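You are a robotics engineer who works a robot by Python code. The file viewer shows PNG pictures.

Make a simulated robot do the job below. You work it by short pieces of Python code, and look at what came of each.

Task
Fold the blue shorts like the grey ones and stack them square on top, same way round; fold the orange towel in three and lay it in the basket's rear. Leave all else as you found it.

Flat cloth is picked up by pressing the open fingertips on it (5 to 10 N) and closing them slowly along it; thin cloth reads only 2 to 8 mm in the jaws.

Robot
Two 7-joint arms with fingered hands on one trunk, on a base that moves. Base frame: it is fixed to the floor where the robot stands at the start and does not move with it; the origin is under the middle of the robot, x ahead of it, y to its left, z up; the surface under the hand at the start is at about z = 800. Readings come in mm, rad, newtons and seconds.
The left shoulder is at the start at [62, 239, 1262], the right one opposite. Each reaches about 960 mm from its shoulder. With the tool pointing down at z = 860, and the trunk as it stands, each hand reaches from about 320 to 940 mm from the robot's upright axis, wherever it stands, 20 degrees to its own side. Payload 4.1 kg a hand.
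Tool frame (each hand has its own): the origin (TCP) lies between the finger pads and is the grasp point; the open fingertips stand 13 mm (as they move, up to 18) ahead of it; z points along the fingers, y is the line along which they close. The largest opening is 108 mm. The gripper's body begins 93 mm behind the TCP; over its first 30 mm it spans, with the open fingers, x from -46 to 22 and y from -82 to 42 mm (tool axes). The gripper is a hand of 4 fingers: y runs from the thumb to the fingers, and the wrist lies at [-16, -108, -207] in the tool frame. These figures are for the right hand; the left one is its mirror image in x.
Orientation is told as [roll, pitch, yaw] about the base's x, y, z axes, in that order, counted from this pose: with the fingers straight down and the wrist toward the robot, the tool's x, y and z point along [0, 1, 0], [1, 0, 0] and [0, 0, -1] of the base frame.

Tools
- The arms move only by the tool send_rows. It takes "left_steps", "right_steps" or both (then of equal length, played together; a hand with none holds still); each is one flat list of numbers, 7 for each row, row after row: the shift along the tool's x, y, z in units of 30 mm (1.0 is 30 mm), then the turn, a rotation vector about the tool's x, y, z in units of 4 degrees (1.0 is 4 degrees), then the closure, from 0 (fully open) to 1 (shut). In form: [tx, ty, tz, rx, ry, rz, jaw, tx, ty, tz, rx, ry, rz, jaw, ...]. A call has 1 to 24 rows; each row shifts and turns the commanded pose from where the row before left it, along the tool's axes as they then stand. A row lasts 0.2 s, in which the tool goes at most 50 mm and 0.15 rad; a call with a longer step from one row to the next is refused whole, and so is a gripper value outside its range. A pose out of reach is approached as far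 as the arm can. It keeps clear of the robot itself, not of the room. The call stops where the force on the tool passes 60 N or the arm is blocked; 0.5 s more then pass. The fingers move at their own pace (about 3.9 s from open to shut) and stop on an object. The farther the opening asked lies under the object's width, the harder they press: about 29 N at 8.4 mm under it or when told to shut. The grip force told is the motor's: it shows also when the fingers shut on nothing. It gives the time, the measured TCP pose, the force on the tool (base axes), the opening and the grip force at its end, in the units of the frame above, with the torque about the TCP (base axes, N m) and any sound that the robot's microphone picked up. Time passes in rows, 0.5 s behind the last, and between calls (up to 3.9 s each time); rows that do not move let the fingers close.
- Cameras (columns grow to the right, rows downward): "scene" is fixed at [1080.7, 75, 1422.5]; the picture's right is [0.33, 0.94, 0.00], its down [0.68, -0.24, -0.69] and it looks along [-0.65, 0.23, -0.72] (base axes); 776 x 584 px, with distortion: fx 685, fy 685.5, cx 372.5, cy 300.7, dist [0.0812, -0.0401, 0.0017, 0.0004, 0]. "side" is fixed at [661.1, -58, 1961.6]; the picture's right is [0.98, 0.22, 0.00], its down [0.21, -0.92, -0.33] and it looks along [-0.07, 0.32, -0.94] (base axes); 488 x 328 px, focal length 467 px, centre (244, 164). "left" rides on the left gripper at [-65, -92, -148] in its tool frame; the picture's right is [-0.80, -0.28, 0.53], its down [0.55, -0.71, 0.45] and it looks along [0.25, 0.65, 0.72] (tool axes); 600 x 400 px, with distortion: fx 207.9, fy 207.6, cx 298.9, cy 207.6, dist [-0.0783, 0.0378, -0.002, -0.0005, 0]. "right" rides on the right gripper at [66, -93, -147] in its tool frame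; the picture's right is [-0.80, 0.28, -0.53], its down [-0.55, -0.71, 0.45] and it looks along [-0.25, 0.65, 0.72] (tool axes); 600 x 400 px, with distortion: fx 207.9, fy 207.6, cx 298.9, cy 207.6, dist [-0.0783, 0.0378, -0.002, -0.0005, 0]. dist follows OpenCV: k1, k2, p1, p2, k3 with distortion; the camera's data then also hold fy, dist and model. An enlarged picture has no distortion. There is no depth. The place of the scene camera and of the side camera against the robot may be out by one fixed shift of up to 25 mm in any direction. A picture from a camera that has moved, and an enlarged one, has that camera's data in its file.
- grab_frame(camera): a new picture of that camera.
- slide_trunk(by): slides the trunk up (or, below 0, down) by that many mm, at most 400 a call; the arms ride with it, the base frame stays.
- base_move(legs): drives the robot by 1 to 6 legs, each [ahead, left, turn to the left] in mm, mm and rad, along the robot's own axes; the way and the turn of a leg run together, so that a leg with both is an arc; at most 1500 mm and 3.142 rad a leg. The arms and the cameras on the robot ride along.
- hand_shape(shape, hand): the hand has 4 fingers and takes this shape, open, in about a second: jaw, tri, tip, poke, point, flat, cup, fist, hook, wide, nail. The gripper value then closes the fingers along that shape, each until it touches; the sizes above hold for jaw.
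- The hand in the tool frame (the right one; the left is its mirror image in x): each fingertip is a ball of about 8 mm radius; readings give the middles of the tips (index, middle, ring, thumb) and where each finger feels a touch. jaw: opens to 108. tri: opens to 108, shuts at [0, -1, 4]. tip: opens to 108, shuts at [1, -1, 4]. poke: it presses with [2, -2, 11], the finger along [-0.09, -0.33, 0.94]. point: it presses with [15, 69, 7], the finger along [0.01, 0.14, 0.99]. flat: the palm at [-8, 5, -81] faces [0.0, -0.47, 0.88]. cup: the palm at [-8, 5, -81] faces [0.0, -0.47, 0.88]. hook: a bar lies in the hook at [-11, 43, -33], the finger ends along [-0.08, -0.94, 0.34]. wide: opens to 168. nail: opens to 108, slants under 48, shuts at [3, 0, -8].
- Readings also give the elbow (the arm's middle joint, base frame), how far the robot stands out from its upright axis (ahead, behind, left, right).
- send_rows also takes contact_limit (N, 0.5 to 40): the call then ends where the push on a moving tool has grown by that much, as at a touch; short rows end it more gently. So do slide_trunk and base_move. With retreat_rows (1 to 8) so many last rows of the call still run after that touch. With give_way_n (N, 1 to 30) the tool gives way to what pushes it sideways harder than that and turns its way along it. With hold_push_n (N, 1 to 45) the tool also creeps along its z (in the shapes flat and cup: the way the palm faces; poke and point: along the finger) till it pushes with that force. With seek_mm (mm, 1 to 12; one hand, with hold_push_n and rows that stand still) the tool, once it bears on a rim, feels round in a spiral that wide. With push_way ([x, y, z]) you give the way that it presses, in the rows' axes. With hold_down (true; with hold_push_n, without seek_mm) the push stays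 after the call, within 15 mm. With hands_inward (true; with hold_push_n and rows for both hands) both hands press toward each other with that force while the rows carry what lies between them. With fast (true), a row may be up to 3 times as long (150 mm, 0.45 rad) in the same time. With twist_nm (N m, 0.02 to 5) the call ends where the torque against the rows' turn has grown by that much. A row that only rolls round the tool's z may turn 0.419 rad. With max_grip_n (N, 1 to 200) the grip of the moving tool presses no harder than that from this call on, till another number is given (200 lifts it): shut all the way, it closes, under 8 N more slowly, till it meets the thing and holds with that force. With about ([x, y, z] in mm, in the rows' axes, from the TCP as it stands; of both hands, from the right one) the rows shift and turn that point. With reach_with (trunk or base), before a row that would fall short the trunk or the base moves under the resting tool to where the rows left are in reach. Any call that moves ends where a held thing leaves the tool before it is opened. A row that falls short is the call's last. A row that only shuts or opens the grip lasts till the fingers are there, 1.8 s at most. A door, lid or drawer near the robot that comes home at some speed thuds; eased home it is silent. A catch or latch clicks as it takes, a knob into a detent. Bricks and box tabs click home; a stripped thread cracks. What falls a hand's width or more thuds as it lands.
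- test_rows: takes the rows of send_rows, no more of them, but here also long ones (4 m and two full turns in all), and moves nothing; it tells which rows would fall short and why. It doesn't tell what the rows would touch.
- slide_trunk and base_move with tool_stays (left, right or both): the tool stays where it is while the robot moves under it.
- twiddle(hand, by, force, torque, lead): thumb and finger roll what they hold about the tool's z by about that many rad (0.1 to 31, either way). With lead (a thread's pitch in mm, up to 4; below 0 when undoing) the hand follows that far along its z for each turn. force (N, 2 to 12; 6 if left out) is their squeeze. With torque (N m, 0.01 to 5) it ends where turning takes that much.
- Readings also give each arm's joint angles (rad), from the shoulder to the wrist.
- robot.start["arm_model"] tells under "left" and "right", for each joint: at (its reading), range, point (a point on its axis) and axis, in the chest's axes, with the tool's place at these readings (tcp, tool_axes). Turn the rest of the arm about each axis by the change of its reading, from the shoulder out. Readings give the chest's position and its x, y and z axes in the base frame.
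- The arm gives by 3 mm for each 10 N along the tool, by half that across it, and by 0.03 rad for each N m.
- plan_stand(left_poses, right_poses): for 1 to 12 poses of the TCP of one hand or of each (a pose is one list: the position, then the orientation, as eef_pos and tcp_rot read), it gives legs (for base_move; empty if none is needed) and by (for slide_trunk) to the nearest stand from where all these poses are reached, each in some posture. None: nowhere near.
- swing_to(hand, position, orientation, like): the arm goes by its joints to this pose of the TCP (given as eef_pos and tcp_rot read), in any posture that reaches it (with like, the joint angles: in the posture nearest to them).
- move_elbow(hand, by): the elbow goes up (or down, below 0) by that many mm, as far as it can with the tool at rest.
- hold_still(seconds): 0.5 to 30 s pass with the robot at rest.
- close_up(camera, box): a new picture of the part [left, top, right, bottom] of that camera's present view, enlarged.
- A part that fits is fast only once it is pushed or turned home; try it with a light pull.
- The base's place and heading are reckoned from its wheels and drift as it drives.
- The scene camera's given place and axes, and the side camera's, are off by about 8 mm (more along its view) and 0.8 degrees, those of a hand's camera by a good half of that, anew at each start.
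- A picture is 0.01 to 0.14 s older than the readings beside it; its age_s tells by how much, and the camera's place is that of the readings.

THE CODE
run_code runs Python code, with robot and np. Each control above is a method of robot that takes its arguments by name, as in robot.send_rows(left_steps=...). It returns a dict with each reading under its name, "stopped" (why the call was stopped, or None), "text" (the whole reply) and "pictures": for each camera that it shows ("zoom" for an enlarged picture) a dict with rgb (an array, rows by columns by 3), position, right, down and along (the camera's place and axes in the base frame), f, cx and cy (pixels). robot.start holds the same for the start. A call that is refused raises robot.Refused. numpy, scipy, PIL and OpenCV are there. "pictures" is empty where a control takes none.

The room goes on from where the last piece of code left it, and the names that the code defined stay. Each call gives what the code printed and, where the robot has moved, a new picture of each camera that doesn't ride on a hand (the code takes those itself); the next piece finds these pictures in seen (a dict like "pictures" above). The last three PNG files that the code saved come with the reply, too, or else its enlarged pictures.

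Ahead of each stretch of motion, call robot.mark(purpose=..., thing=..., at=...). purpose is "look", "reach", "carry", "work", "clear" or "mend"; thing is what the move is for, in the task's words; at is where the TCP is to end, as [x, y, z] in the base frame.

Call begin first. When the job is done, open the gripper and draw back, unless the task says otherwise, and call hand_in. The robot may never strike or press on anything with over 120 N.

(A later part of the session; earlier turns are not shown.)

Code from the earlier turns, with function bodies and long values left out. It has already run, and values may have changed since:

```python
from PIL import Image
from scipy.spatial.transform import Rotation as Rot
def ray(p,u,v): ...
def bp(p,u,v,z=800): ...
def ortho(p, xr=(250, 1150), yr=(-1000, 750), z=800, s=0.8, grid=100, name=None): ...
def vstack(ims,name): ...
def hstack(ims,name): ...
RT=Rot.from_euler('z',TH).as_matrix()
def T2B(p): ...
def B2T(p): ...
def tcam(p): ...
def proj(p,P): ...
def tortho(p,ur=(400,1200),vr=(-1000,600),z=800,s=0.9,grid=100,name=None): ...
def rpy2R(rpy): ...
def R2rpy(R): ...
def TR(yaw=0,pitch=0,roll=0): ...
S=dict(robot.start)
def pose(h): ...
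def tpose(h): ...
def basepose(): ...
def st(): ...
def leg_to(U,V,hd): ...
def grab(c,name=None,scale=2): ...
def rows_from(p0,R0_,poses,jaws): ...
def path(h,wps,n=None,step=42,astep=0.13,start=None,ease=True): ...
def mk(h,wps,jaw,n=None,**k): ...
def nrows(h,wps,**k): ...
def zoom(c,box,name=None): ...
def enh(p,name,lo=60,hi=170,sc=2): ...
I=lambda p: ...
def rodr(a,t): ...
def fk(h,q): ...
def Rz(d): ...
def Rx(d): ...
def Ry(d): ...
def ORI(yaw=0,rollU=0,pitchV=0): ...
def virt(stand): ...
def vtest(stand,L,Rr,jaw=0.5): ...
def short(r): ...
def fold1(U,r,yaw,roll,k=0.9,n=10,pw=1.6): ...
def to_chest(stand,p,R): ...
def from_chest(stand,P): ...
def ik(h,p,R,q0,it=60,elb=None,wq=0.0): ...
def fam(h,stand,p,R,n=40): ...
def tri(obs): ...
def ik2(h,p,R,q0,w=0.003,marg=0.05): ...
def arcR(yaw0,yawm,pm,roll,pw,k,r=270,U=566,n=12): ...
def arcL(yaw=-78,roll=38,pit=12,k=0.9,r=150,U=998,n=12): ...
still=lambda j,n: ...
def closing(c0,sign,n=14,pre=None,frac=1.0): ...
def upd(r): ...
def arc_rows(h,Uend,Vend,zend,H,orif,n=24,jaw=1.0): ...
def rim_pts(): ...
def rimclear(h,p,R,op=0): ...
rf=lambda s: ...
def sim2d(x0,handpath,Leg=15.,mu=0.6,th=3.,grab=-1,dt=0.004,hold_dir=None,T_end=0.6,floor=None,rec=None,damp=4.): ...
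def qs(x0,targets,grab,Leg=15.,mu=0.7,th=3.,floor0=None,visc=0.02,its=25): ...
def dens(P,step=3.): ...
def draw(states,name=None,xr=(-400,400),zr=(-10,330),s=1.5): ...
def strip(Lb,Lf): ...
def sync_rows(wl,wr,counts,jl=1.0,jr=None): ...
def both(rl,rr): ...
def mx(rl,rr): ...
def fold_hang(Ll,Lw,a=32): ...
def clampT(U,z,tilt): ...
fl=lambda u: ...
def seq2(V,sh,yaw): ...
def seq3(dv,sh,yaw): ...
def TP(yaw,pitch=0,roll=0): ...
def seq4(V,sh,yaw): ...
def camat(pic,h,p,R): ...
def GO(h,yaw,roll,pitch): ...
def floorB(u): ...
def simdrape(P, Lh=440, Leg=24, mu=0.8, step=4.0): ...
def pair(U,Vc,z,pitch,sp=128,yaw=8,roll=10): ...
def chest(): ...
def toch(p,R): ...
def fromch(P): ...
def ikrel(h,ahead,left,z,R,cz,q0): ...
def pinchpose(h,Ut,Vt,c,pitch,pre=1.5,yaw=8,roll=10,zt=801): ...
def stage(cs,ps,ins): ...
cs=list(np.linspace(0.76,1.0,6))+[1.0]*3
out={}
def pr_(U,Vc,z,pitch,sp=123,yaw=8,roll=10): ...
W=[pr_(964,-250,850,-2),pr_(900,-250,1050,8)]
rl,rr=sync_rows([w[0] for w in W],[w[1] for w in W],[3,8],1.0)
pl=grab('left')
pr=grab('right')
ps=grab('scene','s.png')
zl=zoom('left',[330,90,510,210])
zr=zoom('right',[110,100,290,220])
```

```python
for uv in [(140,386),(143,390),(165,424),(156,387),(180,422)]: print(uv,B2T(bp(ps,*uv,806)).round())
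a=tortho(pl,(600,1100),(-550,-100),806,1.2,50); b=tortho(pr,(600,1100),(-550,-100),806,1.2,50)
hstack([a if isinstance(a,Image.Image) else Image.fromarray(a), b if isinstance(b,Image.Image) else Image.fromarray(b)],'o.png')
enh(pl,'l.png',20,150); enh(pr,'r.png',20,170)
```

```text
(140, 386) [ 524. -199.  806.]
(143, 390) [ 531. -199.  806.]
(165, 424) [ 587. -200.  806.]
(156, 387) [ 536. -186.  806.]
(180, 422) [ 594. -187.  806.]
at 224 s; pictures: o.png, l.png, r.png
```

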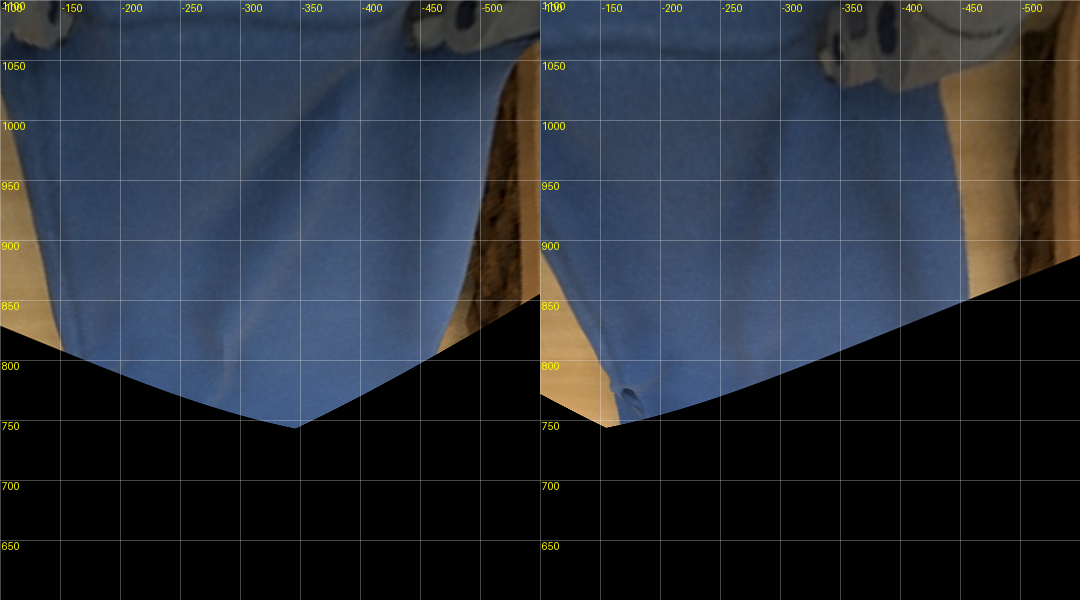

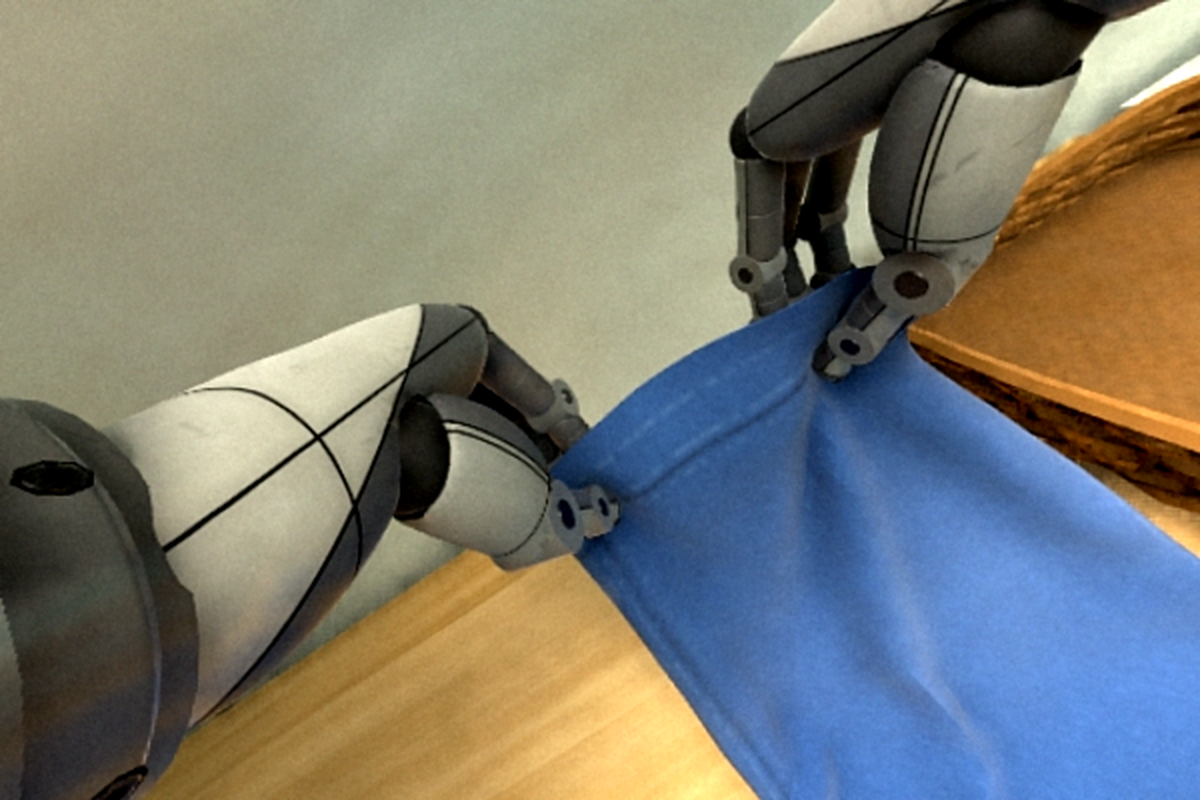

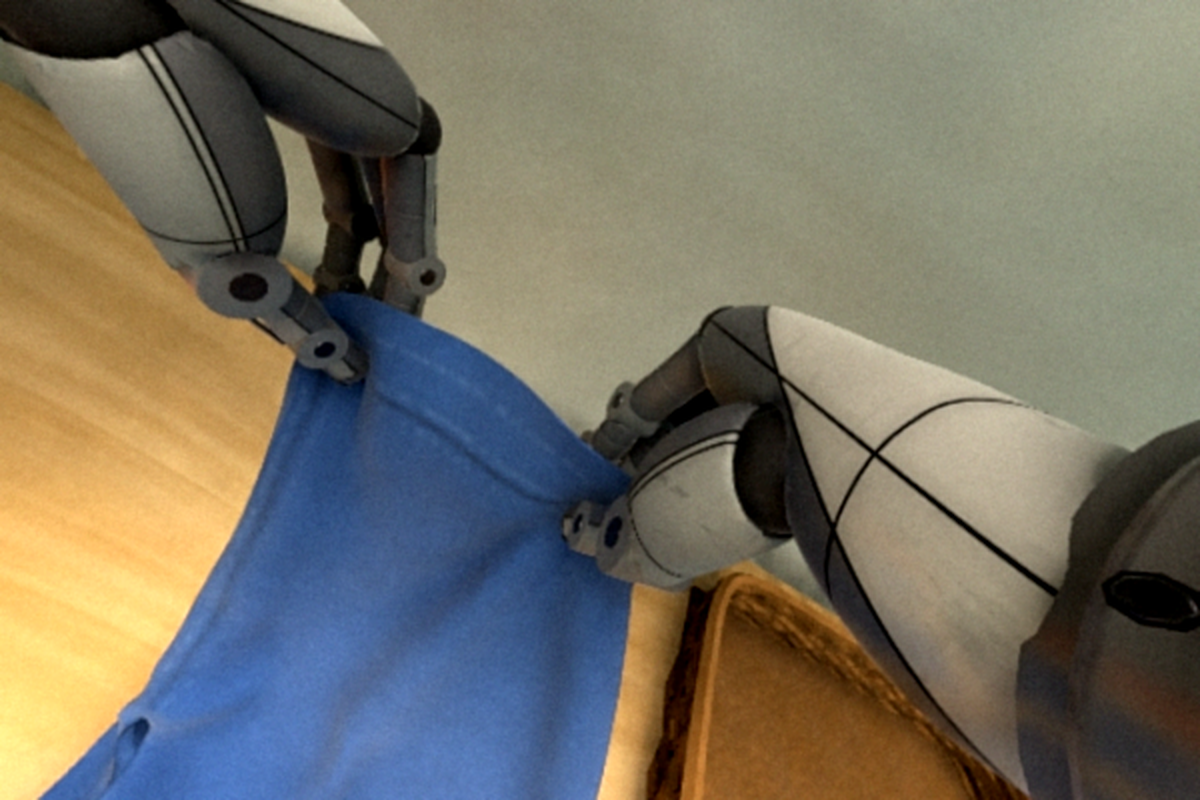

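```python
robot.mark(purpose='mend',thing='blue shorts',at=T2B([1048,-311,845]).tolist())
W=[pr_(972,-250,935,0),pr_(1022,-250,840,-6),pr_(1030,-250,828,-6),pr_(1050,-250,845,-2)]
rl,rr=sync_rows([w[0] for w in W],[w[1] for w in W],[5,5,2,10],[1,1,1,1,0.3]); print(mx(rl,rr), short(robot.test_rows(**both(rl,rr))))
r=upd(robot.send_rows(**both(rl,rr))); st()
pl=grab('left','l.png'); pr=grab('right','r.png')
a=tortho(pl,(900,1150),(-450,-100),808,1.8,50); b=tortho(pr,(900,1150),(-450,-100),808,1.8,50)
hstack([a if isinstance(a,Image.Image) else Image.fromarray(a), b if isinstance(b,Image.Image) else Image.fromarray(b)],'o.png')
```

```text
[(29, np.float64(1.5)), (29, np.float64(1.5))] every row is in reach
t 229.1 stopped None base (array([ 266.2, -247.5]), np.float64(0.05)) chest z 1261.5 out [860.0, 290.0, 420.0, 410.0]
left [1050.9 -187.8  845.1] [-10.2   0.6  -8. ] F [ 0.6  0.4 -1.9] open 58.4 grip 0.1 elbow [ 710.   95. 1169.] q [1.213, 0.569, -1.599, 1.286, 0.791, -0.644, 1.349]
right [1051.2 -310.4  845.6] [10.3  0.2  8. ] F [-0.7 -1.9  0.3] open 67.5 grip 0.0 elbow [ 712. -584. 1165.] q [1.189, 0.546, -1.332, 0.932, -1.958, 0.642, -2.45]
at 229 s; pictures: scene, side, l.png, r.png, o.png
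```

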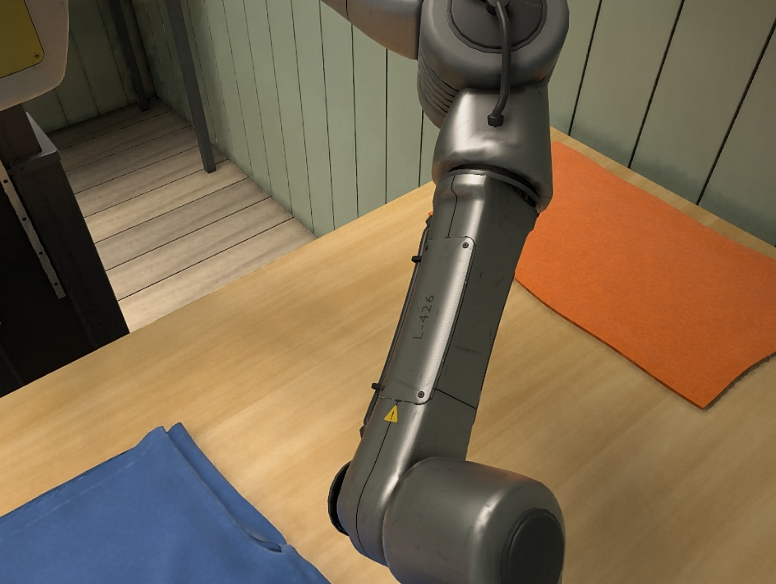

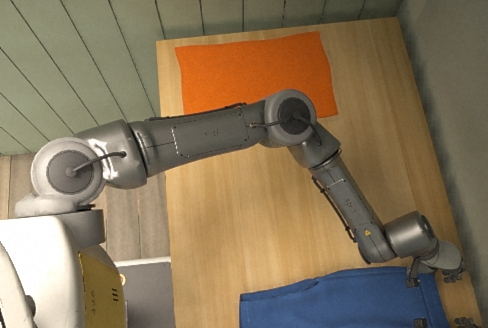

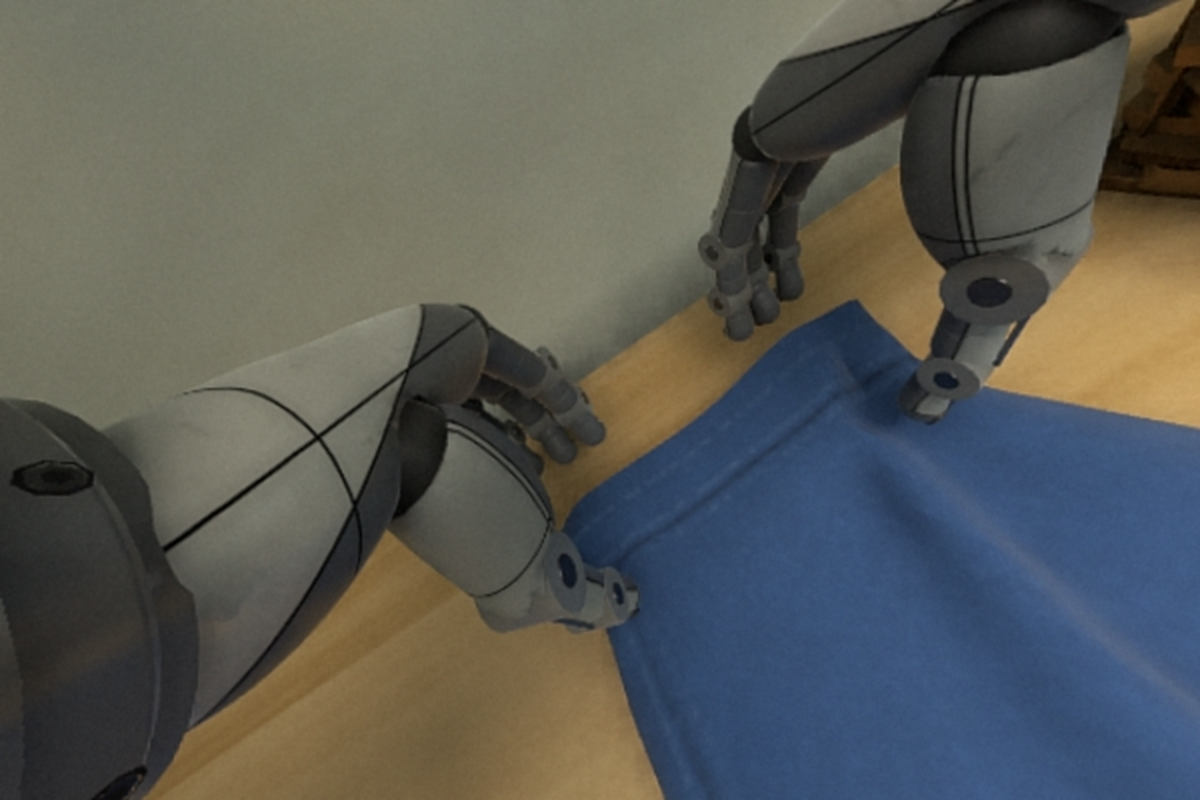

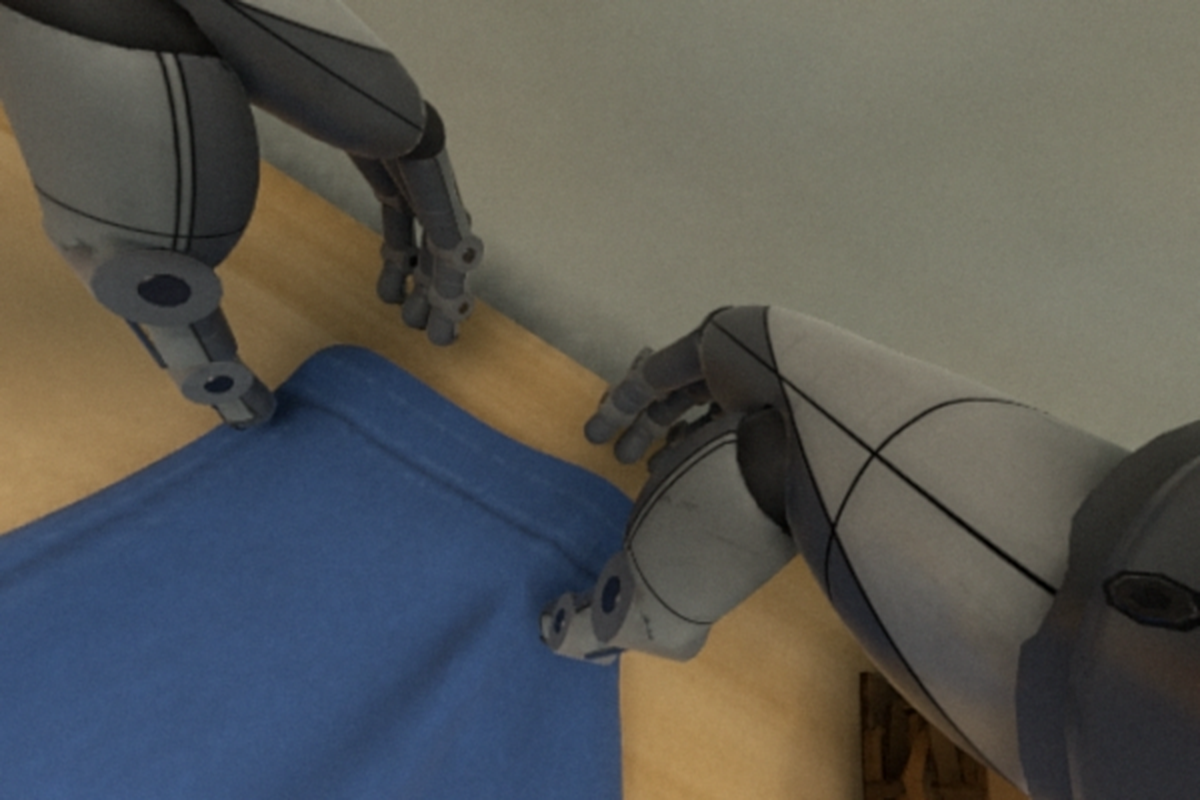

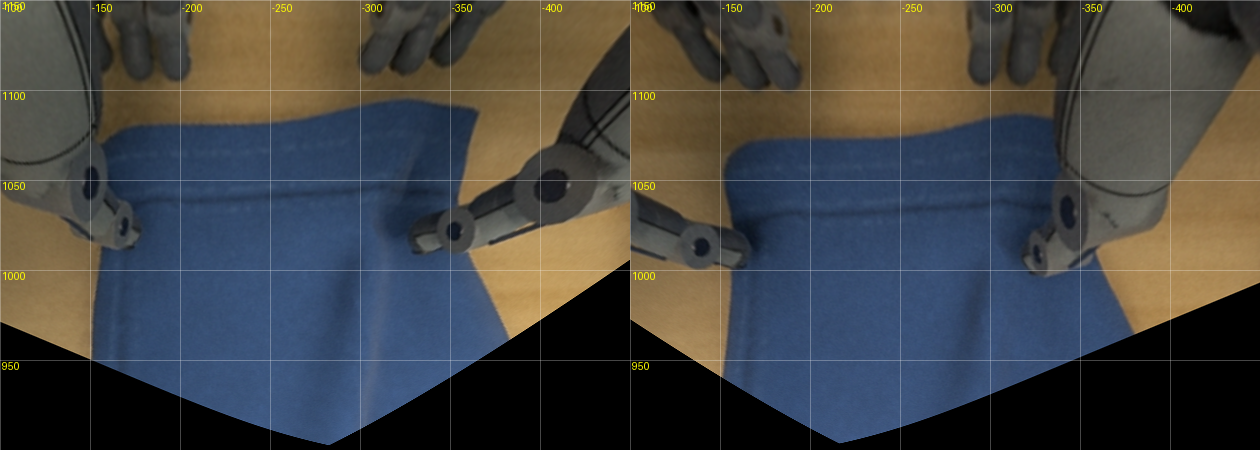

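```python
z2=zoom('side',[395,258,475,328],'z2.png')
zl=zoom('left',[340,120,520,240]); zr=zoom('right',[100,130,280,250]); hstack([I(zl),I(zr)],'h.png')
pd=grab('side'); tortho(z2,(950,1150),(-330,-130),808,3,25,'o.png')
```

```text
at 229 s; pictures: z2.png, h.png, o.png
```

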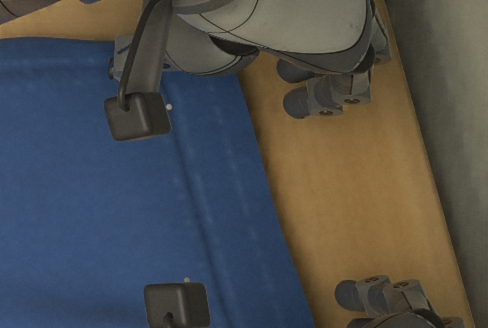

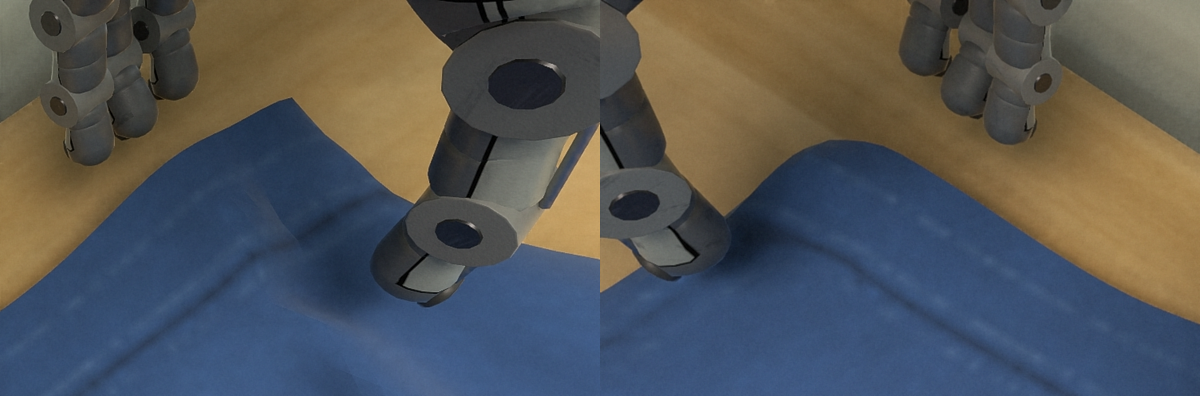

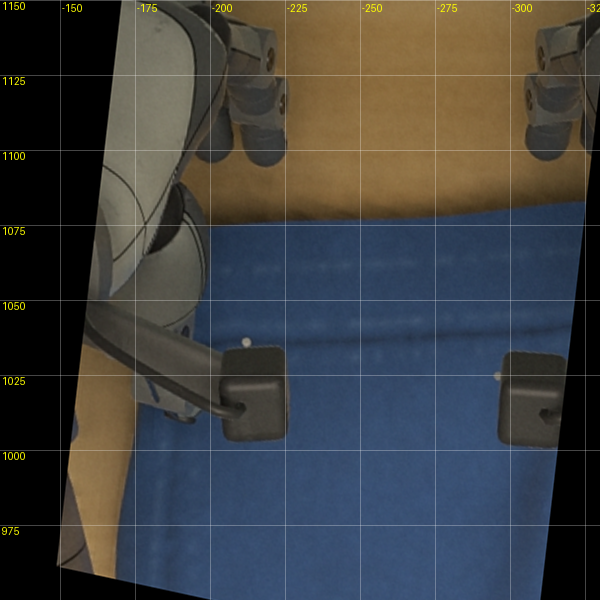

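```python
CFG={'left':dict(yaw=12,roll=8),'right':dict(yaw=6,roll=1)}
TH0={'left':np.array([998,-174.]),'right':np.array([1001,-310.])}
W={h:pinchpose(h,*TH0[h],0.25,-0.5,pre=-4,**CFG[h]) for h in CFG}; print({h:np.round(W[h][0]) for h in W})
robot.mark(purpose='mend',thing='blue shorts',at=T2B(W['right'][0]).tolist())
rl,rr=sync_rows([W['left']],[W['right']],[5],0.25); print(mx(rl,rr), short(robot.test_rows(**both(rl,rr))))
r=upd(robot.send_rows(**both(rl,rr)))
r=upd(robot.send_rows(left_steps=still(0.25,8),right_steps=still(0.25,8),hold_push_n=10)); st(); print(S['left_touch'],S['right_touch']); print(S['left_fingertips'],S['right_fingertips'])
zl=zoom('left',[250,110,490,330]); zr=zoom('right',[110,110,350,330]); hstack([I(zl),I(zr)],'h.png')
```

```text
{'left': array([1045., -184.,  817.]), 'right': array([1049., -305.,  818.])}
[(6, np.float64(1.0)), (6, np.float64(1.9))] every row is in reach
t 233.0 stopped None base (array([ 266.2, -247.5]), np.float64(0.05)) chest z 1261.2 out [860.0, 290.0, 420.0, 370.0]
left [1045.1 -184.4  815.2] [ -7.8  -0.6 -11.8] F [3.  1.8 9.4] open 82.2 grip 0.1 elbow [ 705.   89. 1153.] q [1.18, 0.541, -1.639, 1.234, 0.731, -0.581, 1.321]
right [1049.7 -304.7  813.8] [0.9 0.8 6.3] F [ 0.1 -1.3 10.7] open 82.4 grip 0.1 elbow [ 720. -540. 1163.] q [1.23, 0.438, -1.421, 0.848, -2.119, 0.721, -2.32]
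None [None, [-15.1, 49.7, 12.6], None, None]
[[-8.6, 48.9, 5.4], [9.0, 47.9, 4.3], [28.2, 47.6, 0.1], [4.8, -48.7, 2.3]] [[8.6, 47.7, 5.3], [-9.9, 47.4, 4.2], [-27.8, 47.7, 1.3], [-5.3, -47.8, 3.1]]
at 233 s; pictures: scene, side, h.png
```

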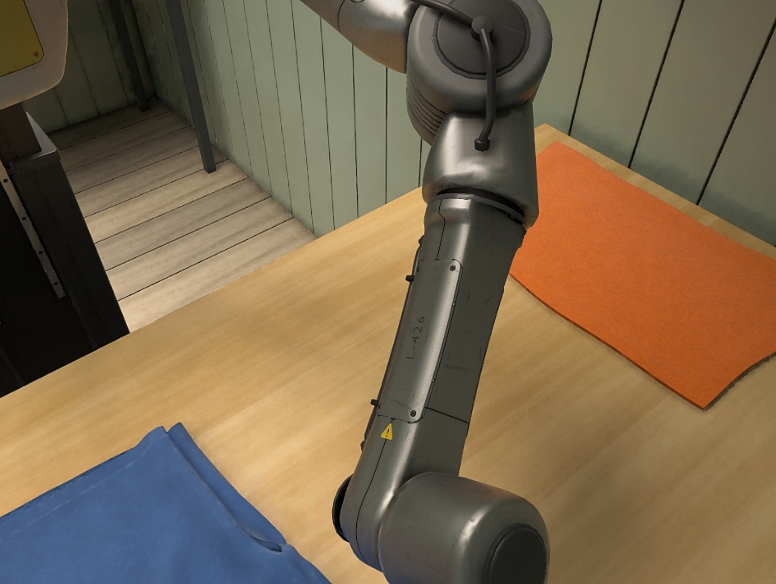

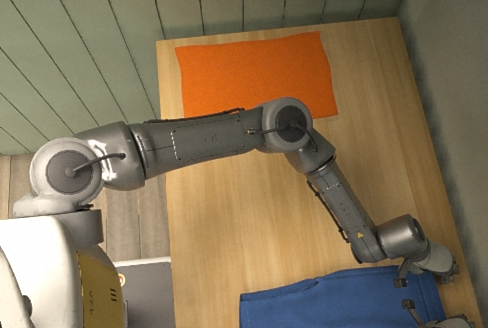

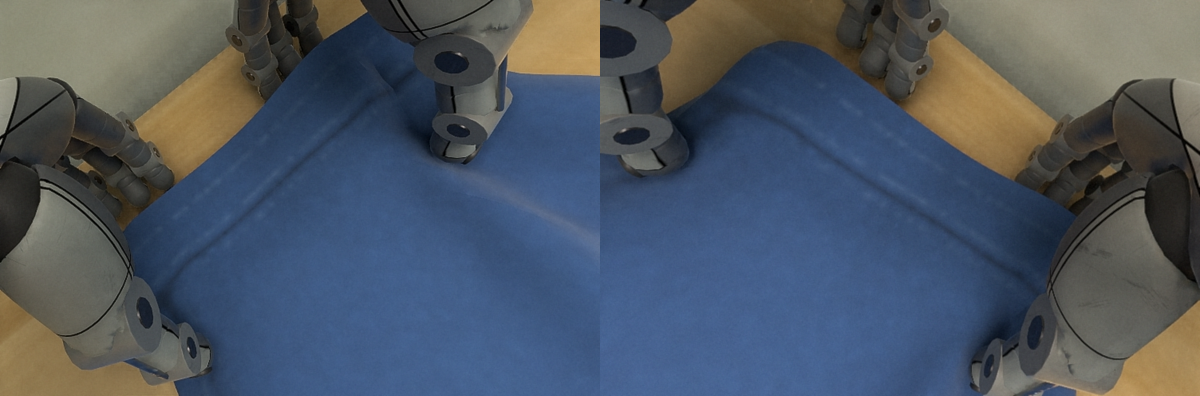

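```python
def share():
    for h in ('left','right'):
        p,R=pose(h); F=B2T(S[h+'_force']); T=B2T(S[h+'_torque']); tips=np.array(S[h+'_fingertips'])
        X=B2T(p+tips@R.T)
        # centre of pressure along U, correcting for friction acting 12 mm under the TCP
        u=(-T[1]*1000-12*F[0])/max(F[2],0.1)
        print(h,'F',F.round(1),'T',T.round(2),'cop U',round(u),'tips',X.round(1).tolist(),'touch',[t is not None for t in (S[h+'_touch'] or [None]*4)])
share()
```

```text
left F [3.  1.8 9.4] T [-0.1   0.55 -0.05] cop U -63 tips [[1091.1, -203.4, 811.5], [1093.7, -186.0, 810.2], [1097.4, -166.8, 811.8], [998.4, -170.0, 811.8]] touch [False, False, False, False]
right F [ 0.1 -1.3 10.7] T [-0.12  0.32  0.04] cop U -30 tips [[1096.1, -290.8, 808.0], [1097.8, -309.2, 808.8], [1100.1, -327.0, 811.4], [1002.7, -315.1, 811.3]] touch [False, True, False, False]
at 233 s; pictures: none, as the robot has not moved
```

```python
def closestage(c0,c1,n,dz_target=3.4,ins=0.0,pre=2,post=2,hands=('left','right')):
    "close from c0 to c1 with the thumb kept in place and the middle finger dz_target below it"
    out={}
    for h in hands:
        s=1 if h=='right' else -1
        p,R=pose(h); tips=np.array(S[h+'_fingertips']); y0=8+54*(1-c0)
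        th=lambda y:np.array([s*(1-8*(y-8)/54),-y,2.8]); mf=lambda y:np.array([-10*s,y,4.1])
        T0=p+R@th(y0); poses=[]; cs=[c0]*pre+list(np.linspace(c0,c1,n+1)[1:])+[c1]*post
        for k,c in enumerate(cs):
            y=8+54*(1-c); yy=max(y,17)
            a=np.linspace(-12,12,481); dz=[((R@Rot.from_rotvec([np.radians(x),0,0]).as_matrix())@(th(yy)-mf(yy)))[2] for x in a]
            Rk=R@Rot.from_rotvec([np.radians(a[np.argmin(np.abs(np.array(dz)-dz_target))]),0,0]).as_matrix()
            f=(c-c0)/(c1-c0)
            poses.append((T0+T2B([0,s*ins*f,0])-Rk@th(y),Rk))
        out[h+'_steps']=rows_from(p,R,poses,[float(c) for c in cs])
    return out
kw=closestage(0.25,0.62,11,ins=3); print(np.array(kw['left_steps']).reshape(-1,7).round(2))
r=upd(robot.send_rows(**kw,hold_push_n=10)); st(); share()
zl=zoom('left',[250,110,490,330]); zr=zoom('right',[110,110,350,330]); hstack([I(zl),I(zr)],'h.png')
```

```text
[[-0.    0.    0.04  0.36 -0.   -0.    0.25]
 [ 0.    0.    0.    0.    0.    0.    0.25]
 [ 0.   -0.06  0.    0.    0.    0.    0.28]
 [ 0.   -0.06  0.    0.    0.    0.    0.32]
 [ 0.   -0.06  0.    0.    0.    0.    0.35]
 [ 0.   -0.06  0.    0.01  0.   -0.    0.38]
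 [ 0.   -0.06  0.    0.    0.    0.    0.42]
 [ 0.   -0.06  0.    0.    0.    0.    0.45]
 [ 0.   -0.06  0.    0.01  0.    0.    0.49]
 [ 0.   -0.06  0.    0.    0.    0.    0.52]
 [ 0.   -0.06  0.    0.    0.    0.    0.55]
 [ 0.   -0.06  0.    0.01 -0.   -0.    0.59]
 [ 0.   -0.06  0.    0.01  0.   -0.    0.62]
 [ 0.    0.    0.    0.    0.    0.    0.62]
 [ 0.    0.    0.    0.    0.    0.    0.62]]
t 236.5 stopped None base (array([ 266.2, -247.5]), np.float64(0.05)) chest z 1261.2 out [830.0, 290.0, 430.0, 390.0]
left [1027.7 -182.4  815.2] [ -8.    0.4 -12.3] F [ 4.5 -1.8 12.7] open 43.6 grip 0.9 elbow [ 702.  102. 1153.] q [1.168, 0.576, -1.628, 1.309, 0.712, -0.611, 1.335]
right [1029.6 -307.   814. ] [1.  1.5 6.3] F [ 0.4 -1.8 10.3] open 36.8 grip 1.0 elbow [ 719. -555. 1168.] q [1.23, 0.482, -1.44, 0.958, -2.152, 0.754, -2.239]
left F [ 4.5 -1.8 12.7] T [0.11 0.52 0.1 ] cop U -45 tips [[1052.3, -197.9, 812.2], [1057.1, -179.0, 809.7], [1060.9, -160.5, 810.5], [997.4, -174.1, 811.6]] touch [False, False, False, False]
right F [ 0.4 -1.8 10.3] T [0.03 0.15 0.05] cop U -15 tips [[1055.2, -294.7, 808.9], [1057.9, -313.4, 808.0], [1056.5, -332.3, 812.3], [1008.8, -310.0, 812.1]] touch [False, True, False, False]
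at 237 s; pictures: scene, side, h.png
```

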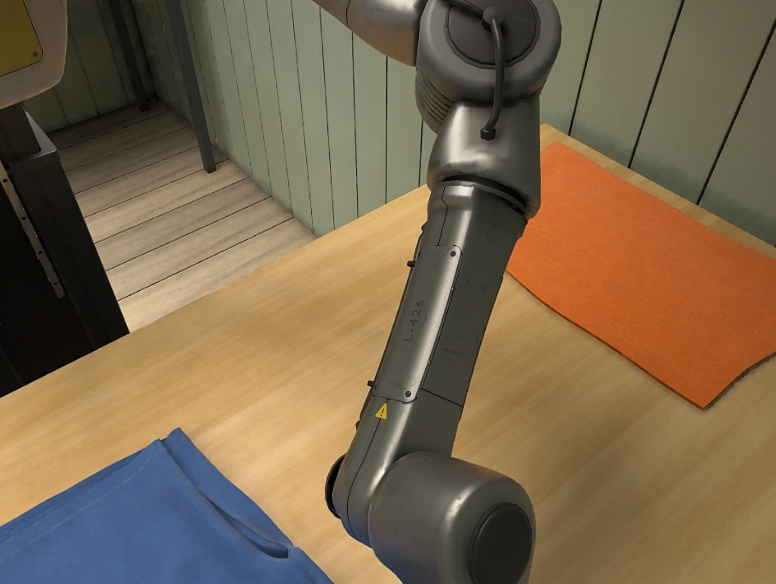

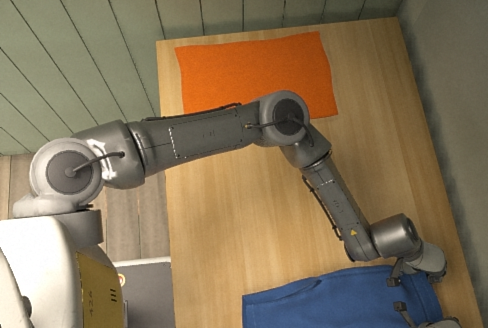

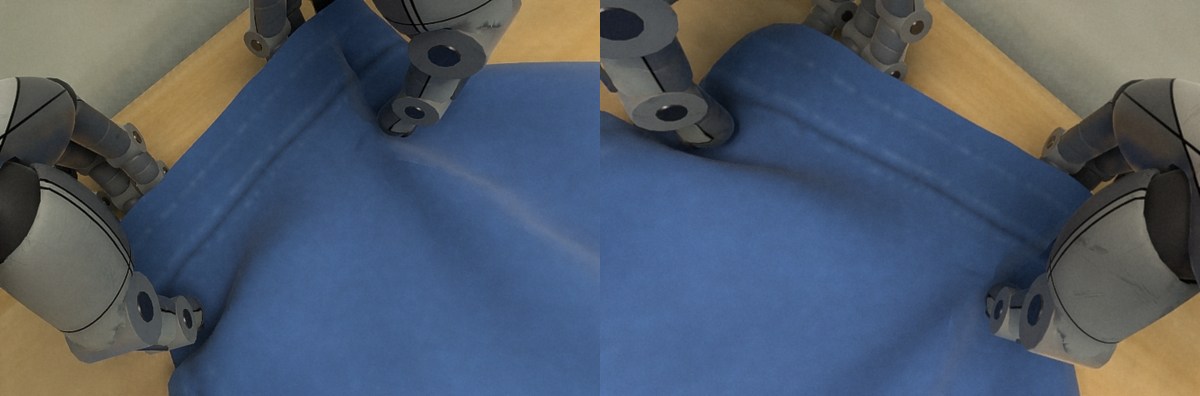

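```python
kw=closestage(0.62,0.93,9,dz_target=5.5,ins=2,pre=2,post=0,hands=('left',)); kw.update(closestage(0.62,0.93,9,dz_target=4.2,ins=2,pre=2,post=0,hands=('right',)))
for k in kw: kw[k]+=still(1.0,3)
r=upd(robot.send_rows(**kw,hold_push_n=10,max_grip_n=15)); st(); share()
zl=zoom('left',[250,110,490,330]); zr=zoom('right',[110,110,350,330]); hstack([I(zl),I(zr)],'h.png')
z2=zoom('side',[385,250,475,328],'z2.png')
```

```text
t 240.5 stopped None base (array([ 266.2, -247.5]), np.float64(0.05)) chest z 1261.2 out [810.0, 290.0, 440.0, 390.0]
left [1012.8 -178.6  813.7] [ -7.7   4.2 -12.9] F [ 5.  -1.4 10.6] open 14.7 grip 15.2 elbow [ 704.  104. 1165.] q [1.197, 0.59, -1.653, 1.347, 0.82, -0.639, 1.279]
right [1014.9 -307.8  812.9] [1.3 4.3 6.4] F [ 3.6  3.1 10.2] open 16.4 grip 15.3 elbow [ 718. -562. 1170.] q [1.229, 0.497, -1.442, 0.99, -2.108, 0.787, -2.257]
left F [ 5.  -1.4 10.6] T [-0.27  0.03  0.  ] cop U -9 tips [[1022.5, -189.1, 810.8], [1028.8, -173.1, 808.1], [1028.8, -154.7, 809.1], [1008.8, -179.6, 814.1]] touch [False, True, False, False]
right F [ 3.6  3.1 10.2] T [ 0.04 -0.    0.01] cop U -4 tips [[1028.3, -296.8, 808.8], [1030.6, -316.1, 808.6], [1031.6, -334.6, 810.5], [1009.6, -306.9, 813.3]] touch [True, True, False, False]
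at 241 s; pictures: scene, side, h.png, z2.png
```

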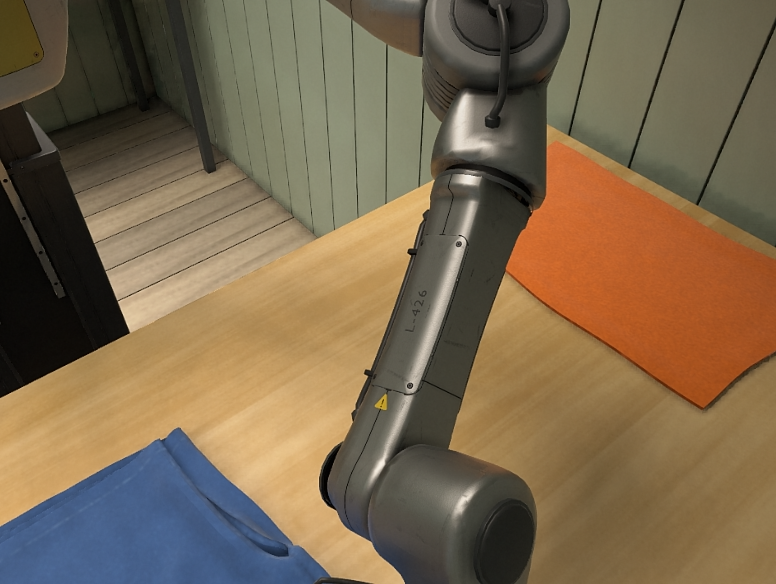

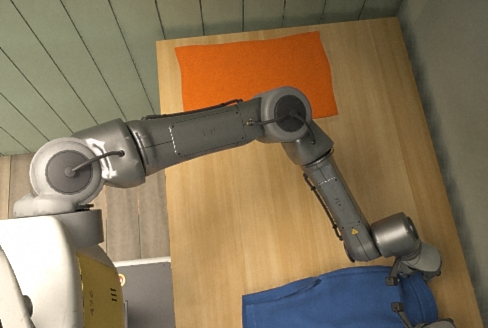

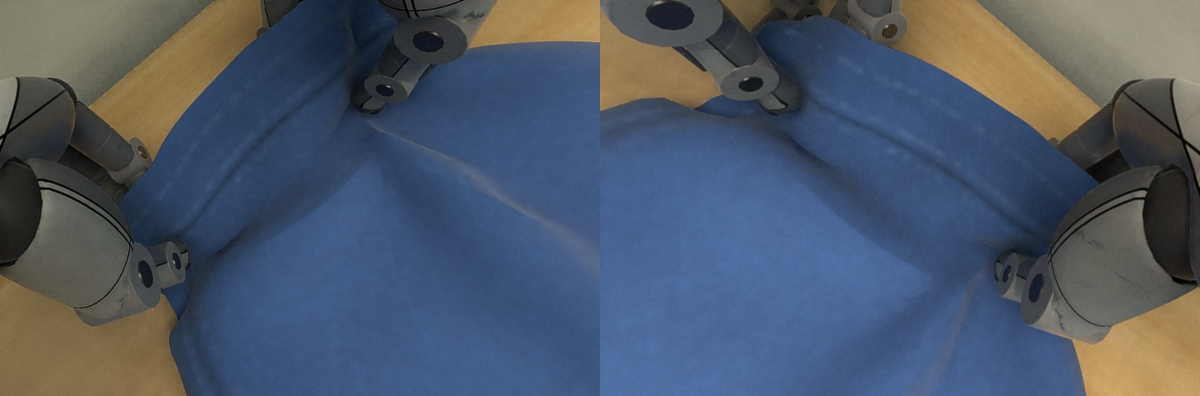

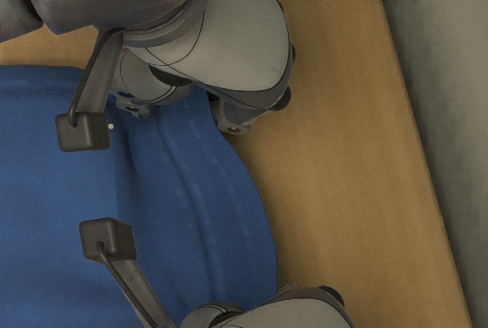

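```python
def pr2(U,Vc,z,pitch,sp=129):
    return ([U,Vc+sp/2,z],GO('left',12,8,pitch)),([U,Vc-sp/2,z],GO('right',7,2,pitch))
def go2(W,counts,j=1.0,test=False,**k):
    rl,rr=sync_rows([w[0] for w in W],[w[1] for w in W],counts,j); t=short(robot.test_rows(**both(rl,rr))); print(mx(rl,rr),t)
    if test or t!='every row is in reach': return None
    r=upd(robot.send_rows(**both(rl,rr),**k)); st(); return r
robot.mark(purpose='carry',thing='blue shorts',at=T2B([985,-308,900]).tolist())
r=go2([pr2(1010,-243,835,-2),pr2(985,-243,900,4)],[3,4])
print(S['left_fingertips'],S['right_fingertips'])
zl=zoom('left',[250,110,490,330]); zr=zoom('right',[110,110,350,330]); hstack([I(zl),I(zr)],'h.png')
z2=zoom('side',[385,250,475,328],'z2.png')
```

```text
[(22, np.float64(1.5)), (22, np.float64(1.5))] every row is in reach
t 242.8 stopped None base (array([ 266.2, -247.5]), np.float64(0.05)) chest z 1261.1 out [770.0, 290.0, 490.0, 440.0]
left [ 984.1 -177.1  893.3] [ -7.   -5.1 -11.5] F [-0.9 -0.3 -1.9] open 6.1 grip 6.5 elbow [ 684.  163. 1181.] q [1.162, 0.757, -1.545, 1.695, 0.49, -0.827, 1.513]
right [ 984.  -308.4  894.2] [ 1.1 -3.6  6.8] F [-0.2  0.5 -0.4] open 8.5 grip 14.9 elbow [ 715. -615. 1224.] q [1.314, 0.675, -1.442, 1.428, -2.335, 0.927, -1.925]
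[[-8.7, 10.0, 4.2], [10.9, 11.6, 4.2], [27.1, 6.6, 1.5], [-0.8, -5.8, 2.6]] [[10.0, 12.3, 4.0], [-9.9, 12.3, 4.5], [-27.9, 9.5, 0.6], [1.6, -5.0, 1.4]]
at 243 s; pictures: scene, side, h.png, z2.png
```

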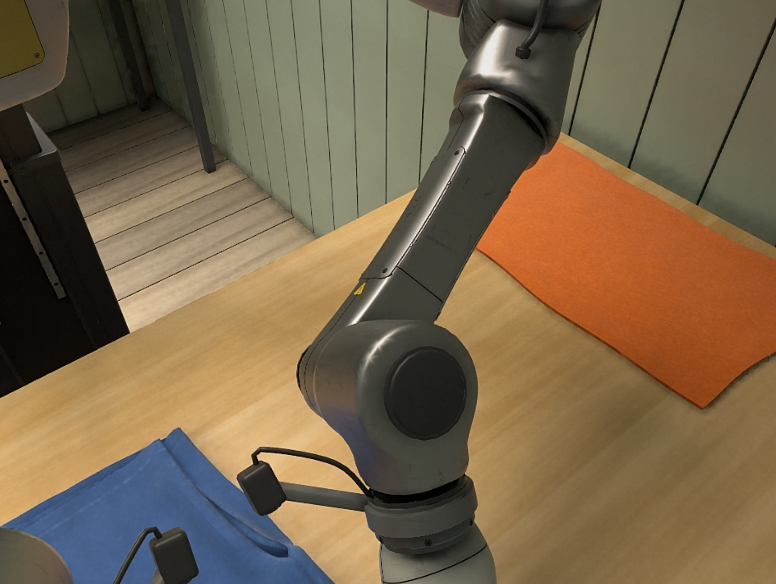

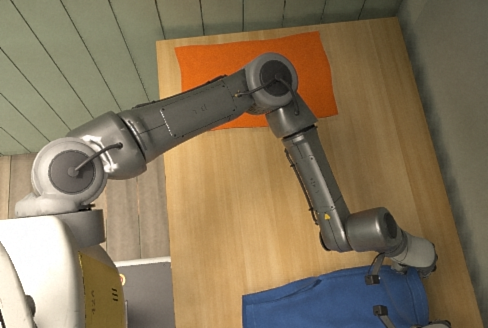

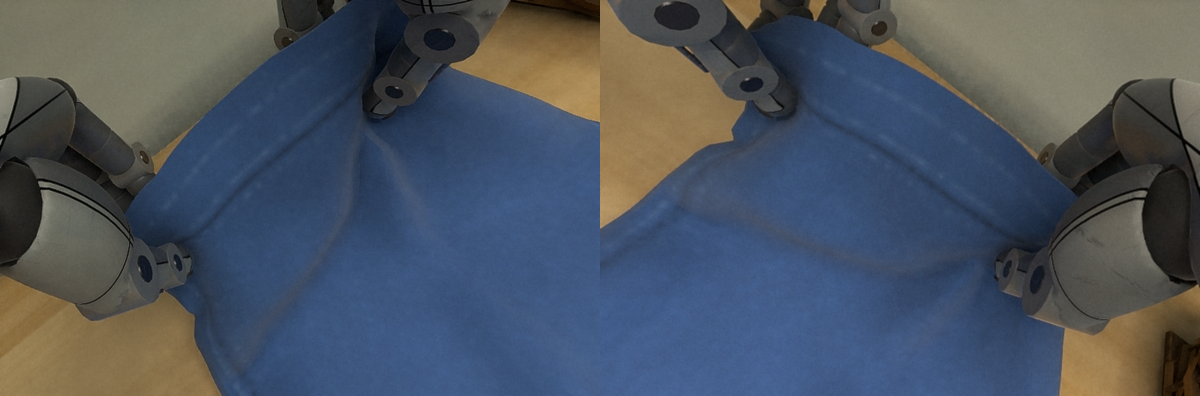

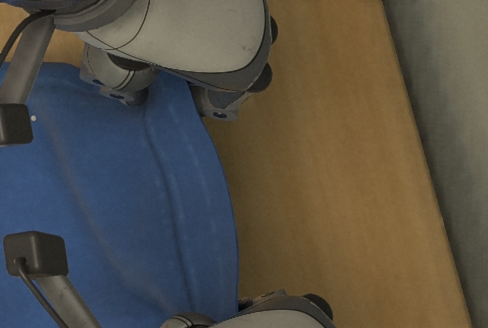

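```python
robot.mark(purpose='carry',thing='blue shorts',at=T2B([835,-308,1090]).tolist())
r=go2([pr2(835,-243,1090,10)],[8])
ps=grab('scene','s.png')
z1=zoom('scene',[0,380,300,584],'z1.png')
```

```text
[(31, np.float64(0.8)), (31, np.float64(0.8))] every row is in reach
t 245.3 stopped None base (array([ 266.2, -247.5]), np.float64(0.05)) chest z 1259.6 out [620.0, 290.0, 550.0, 490.0]
left [ 835.2 -178.4 1090. ] [ -6.1 -11.3 -12. ] F [-0.7 -0.1 -2. ] open 3.1 grip 6.8 elbow [ 655.  227. 1291.] q [1.367, 1.038, -1.447, 2.428, 0.555, -1.278, 1.712]
right [ 835.  -308.6 1088.8] [  0.9 -10.4   7.2] F [ 0.9 -1.  -0.9] open 5.9 grip 14.8 elbow [ 686. -672. 1344.] q [1.557, 0.932, -1.306, 2.14, -2.258, 1.381, -1.62]
at 246 s; pictures: scene, side, s.png, z1.png
```

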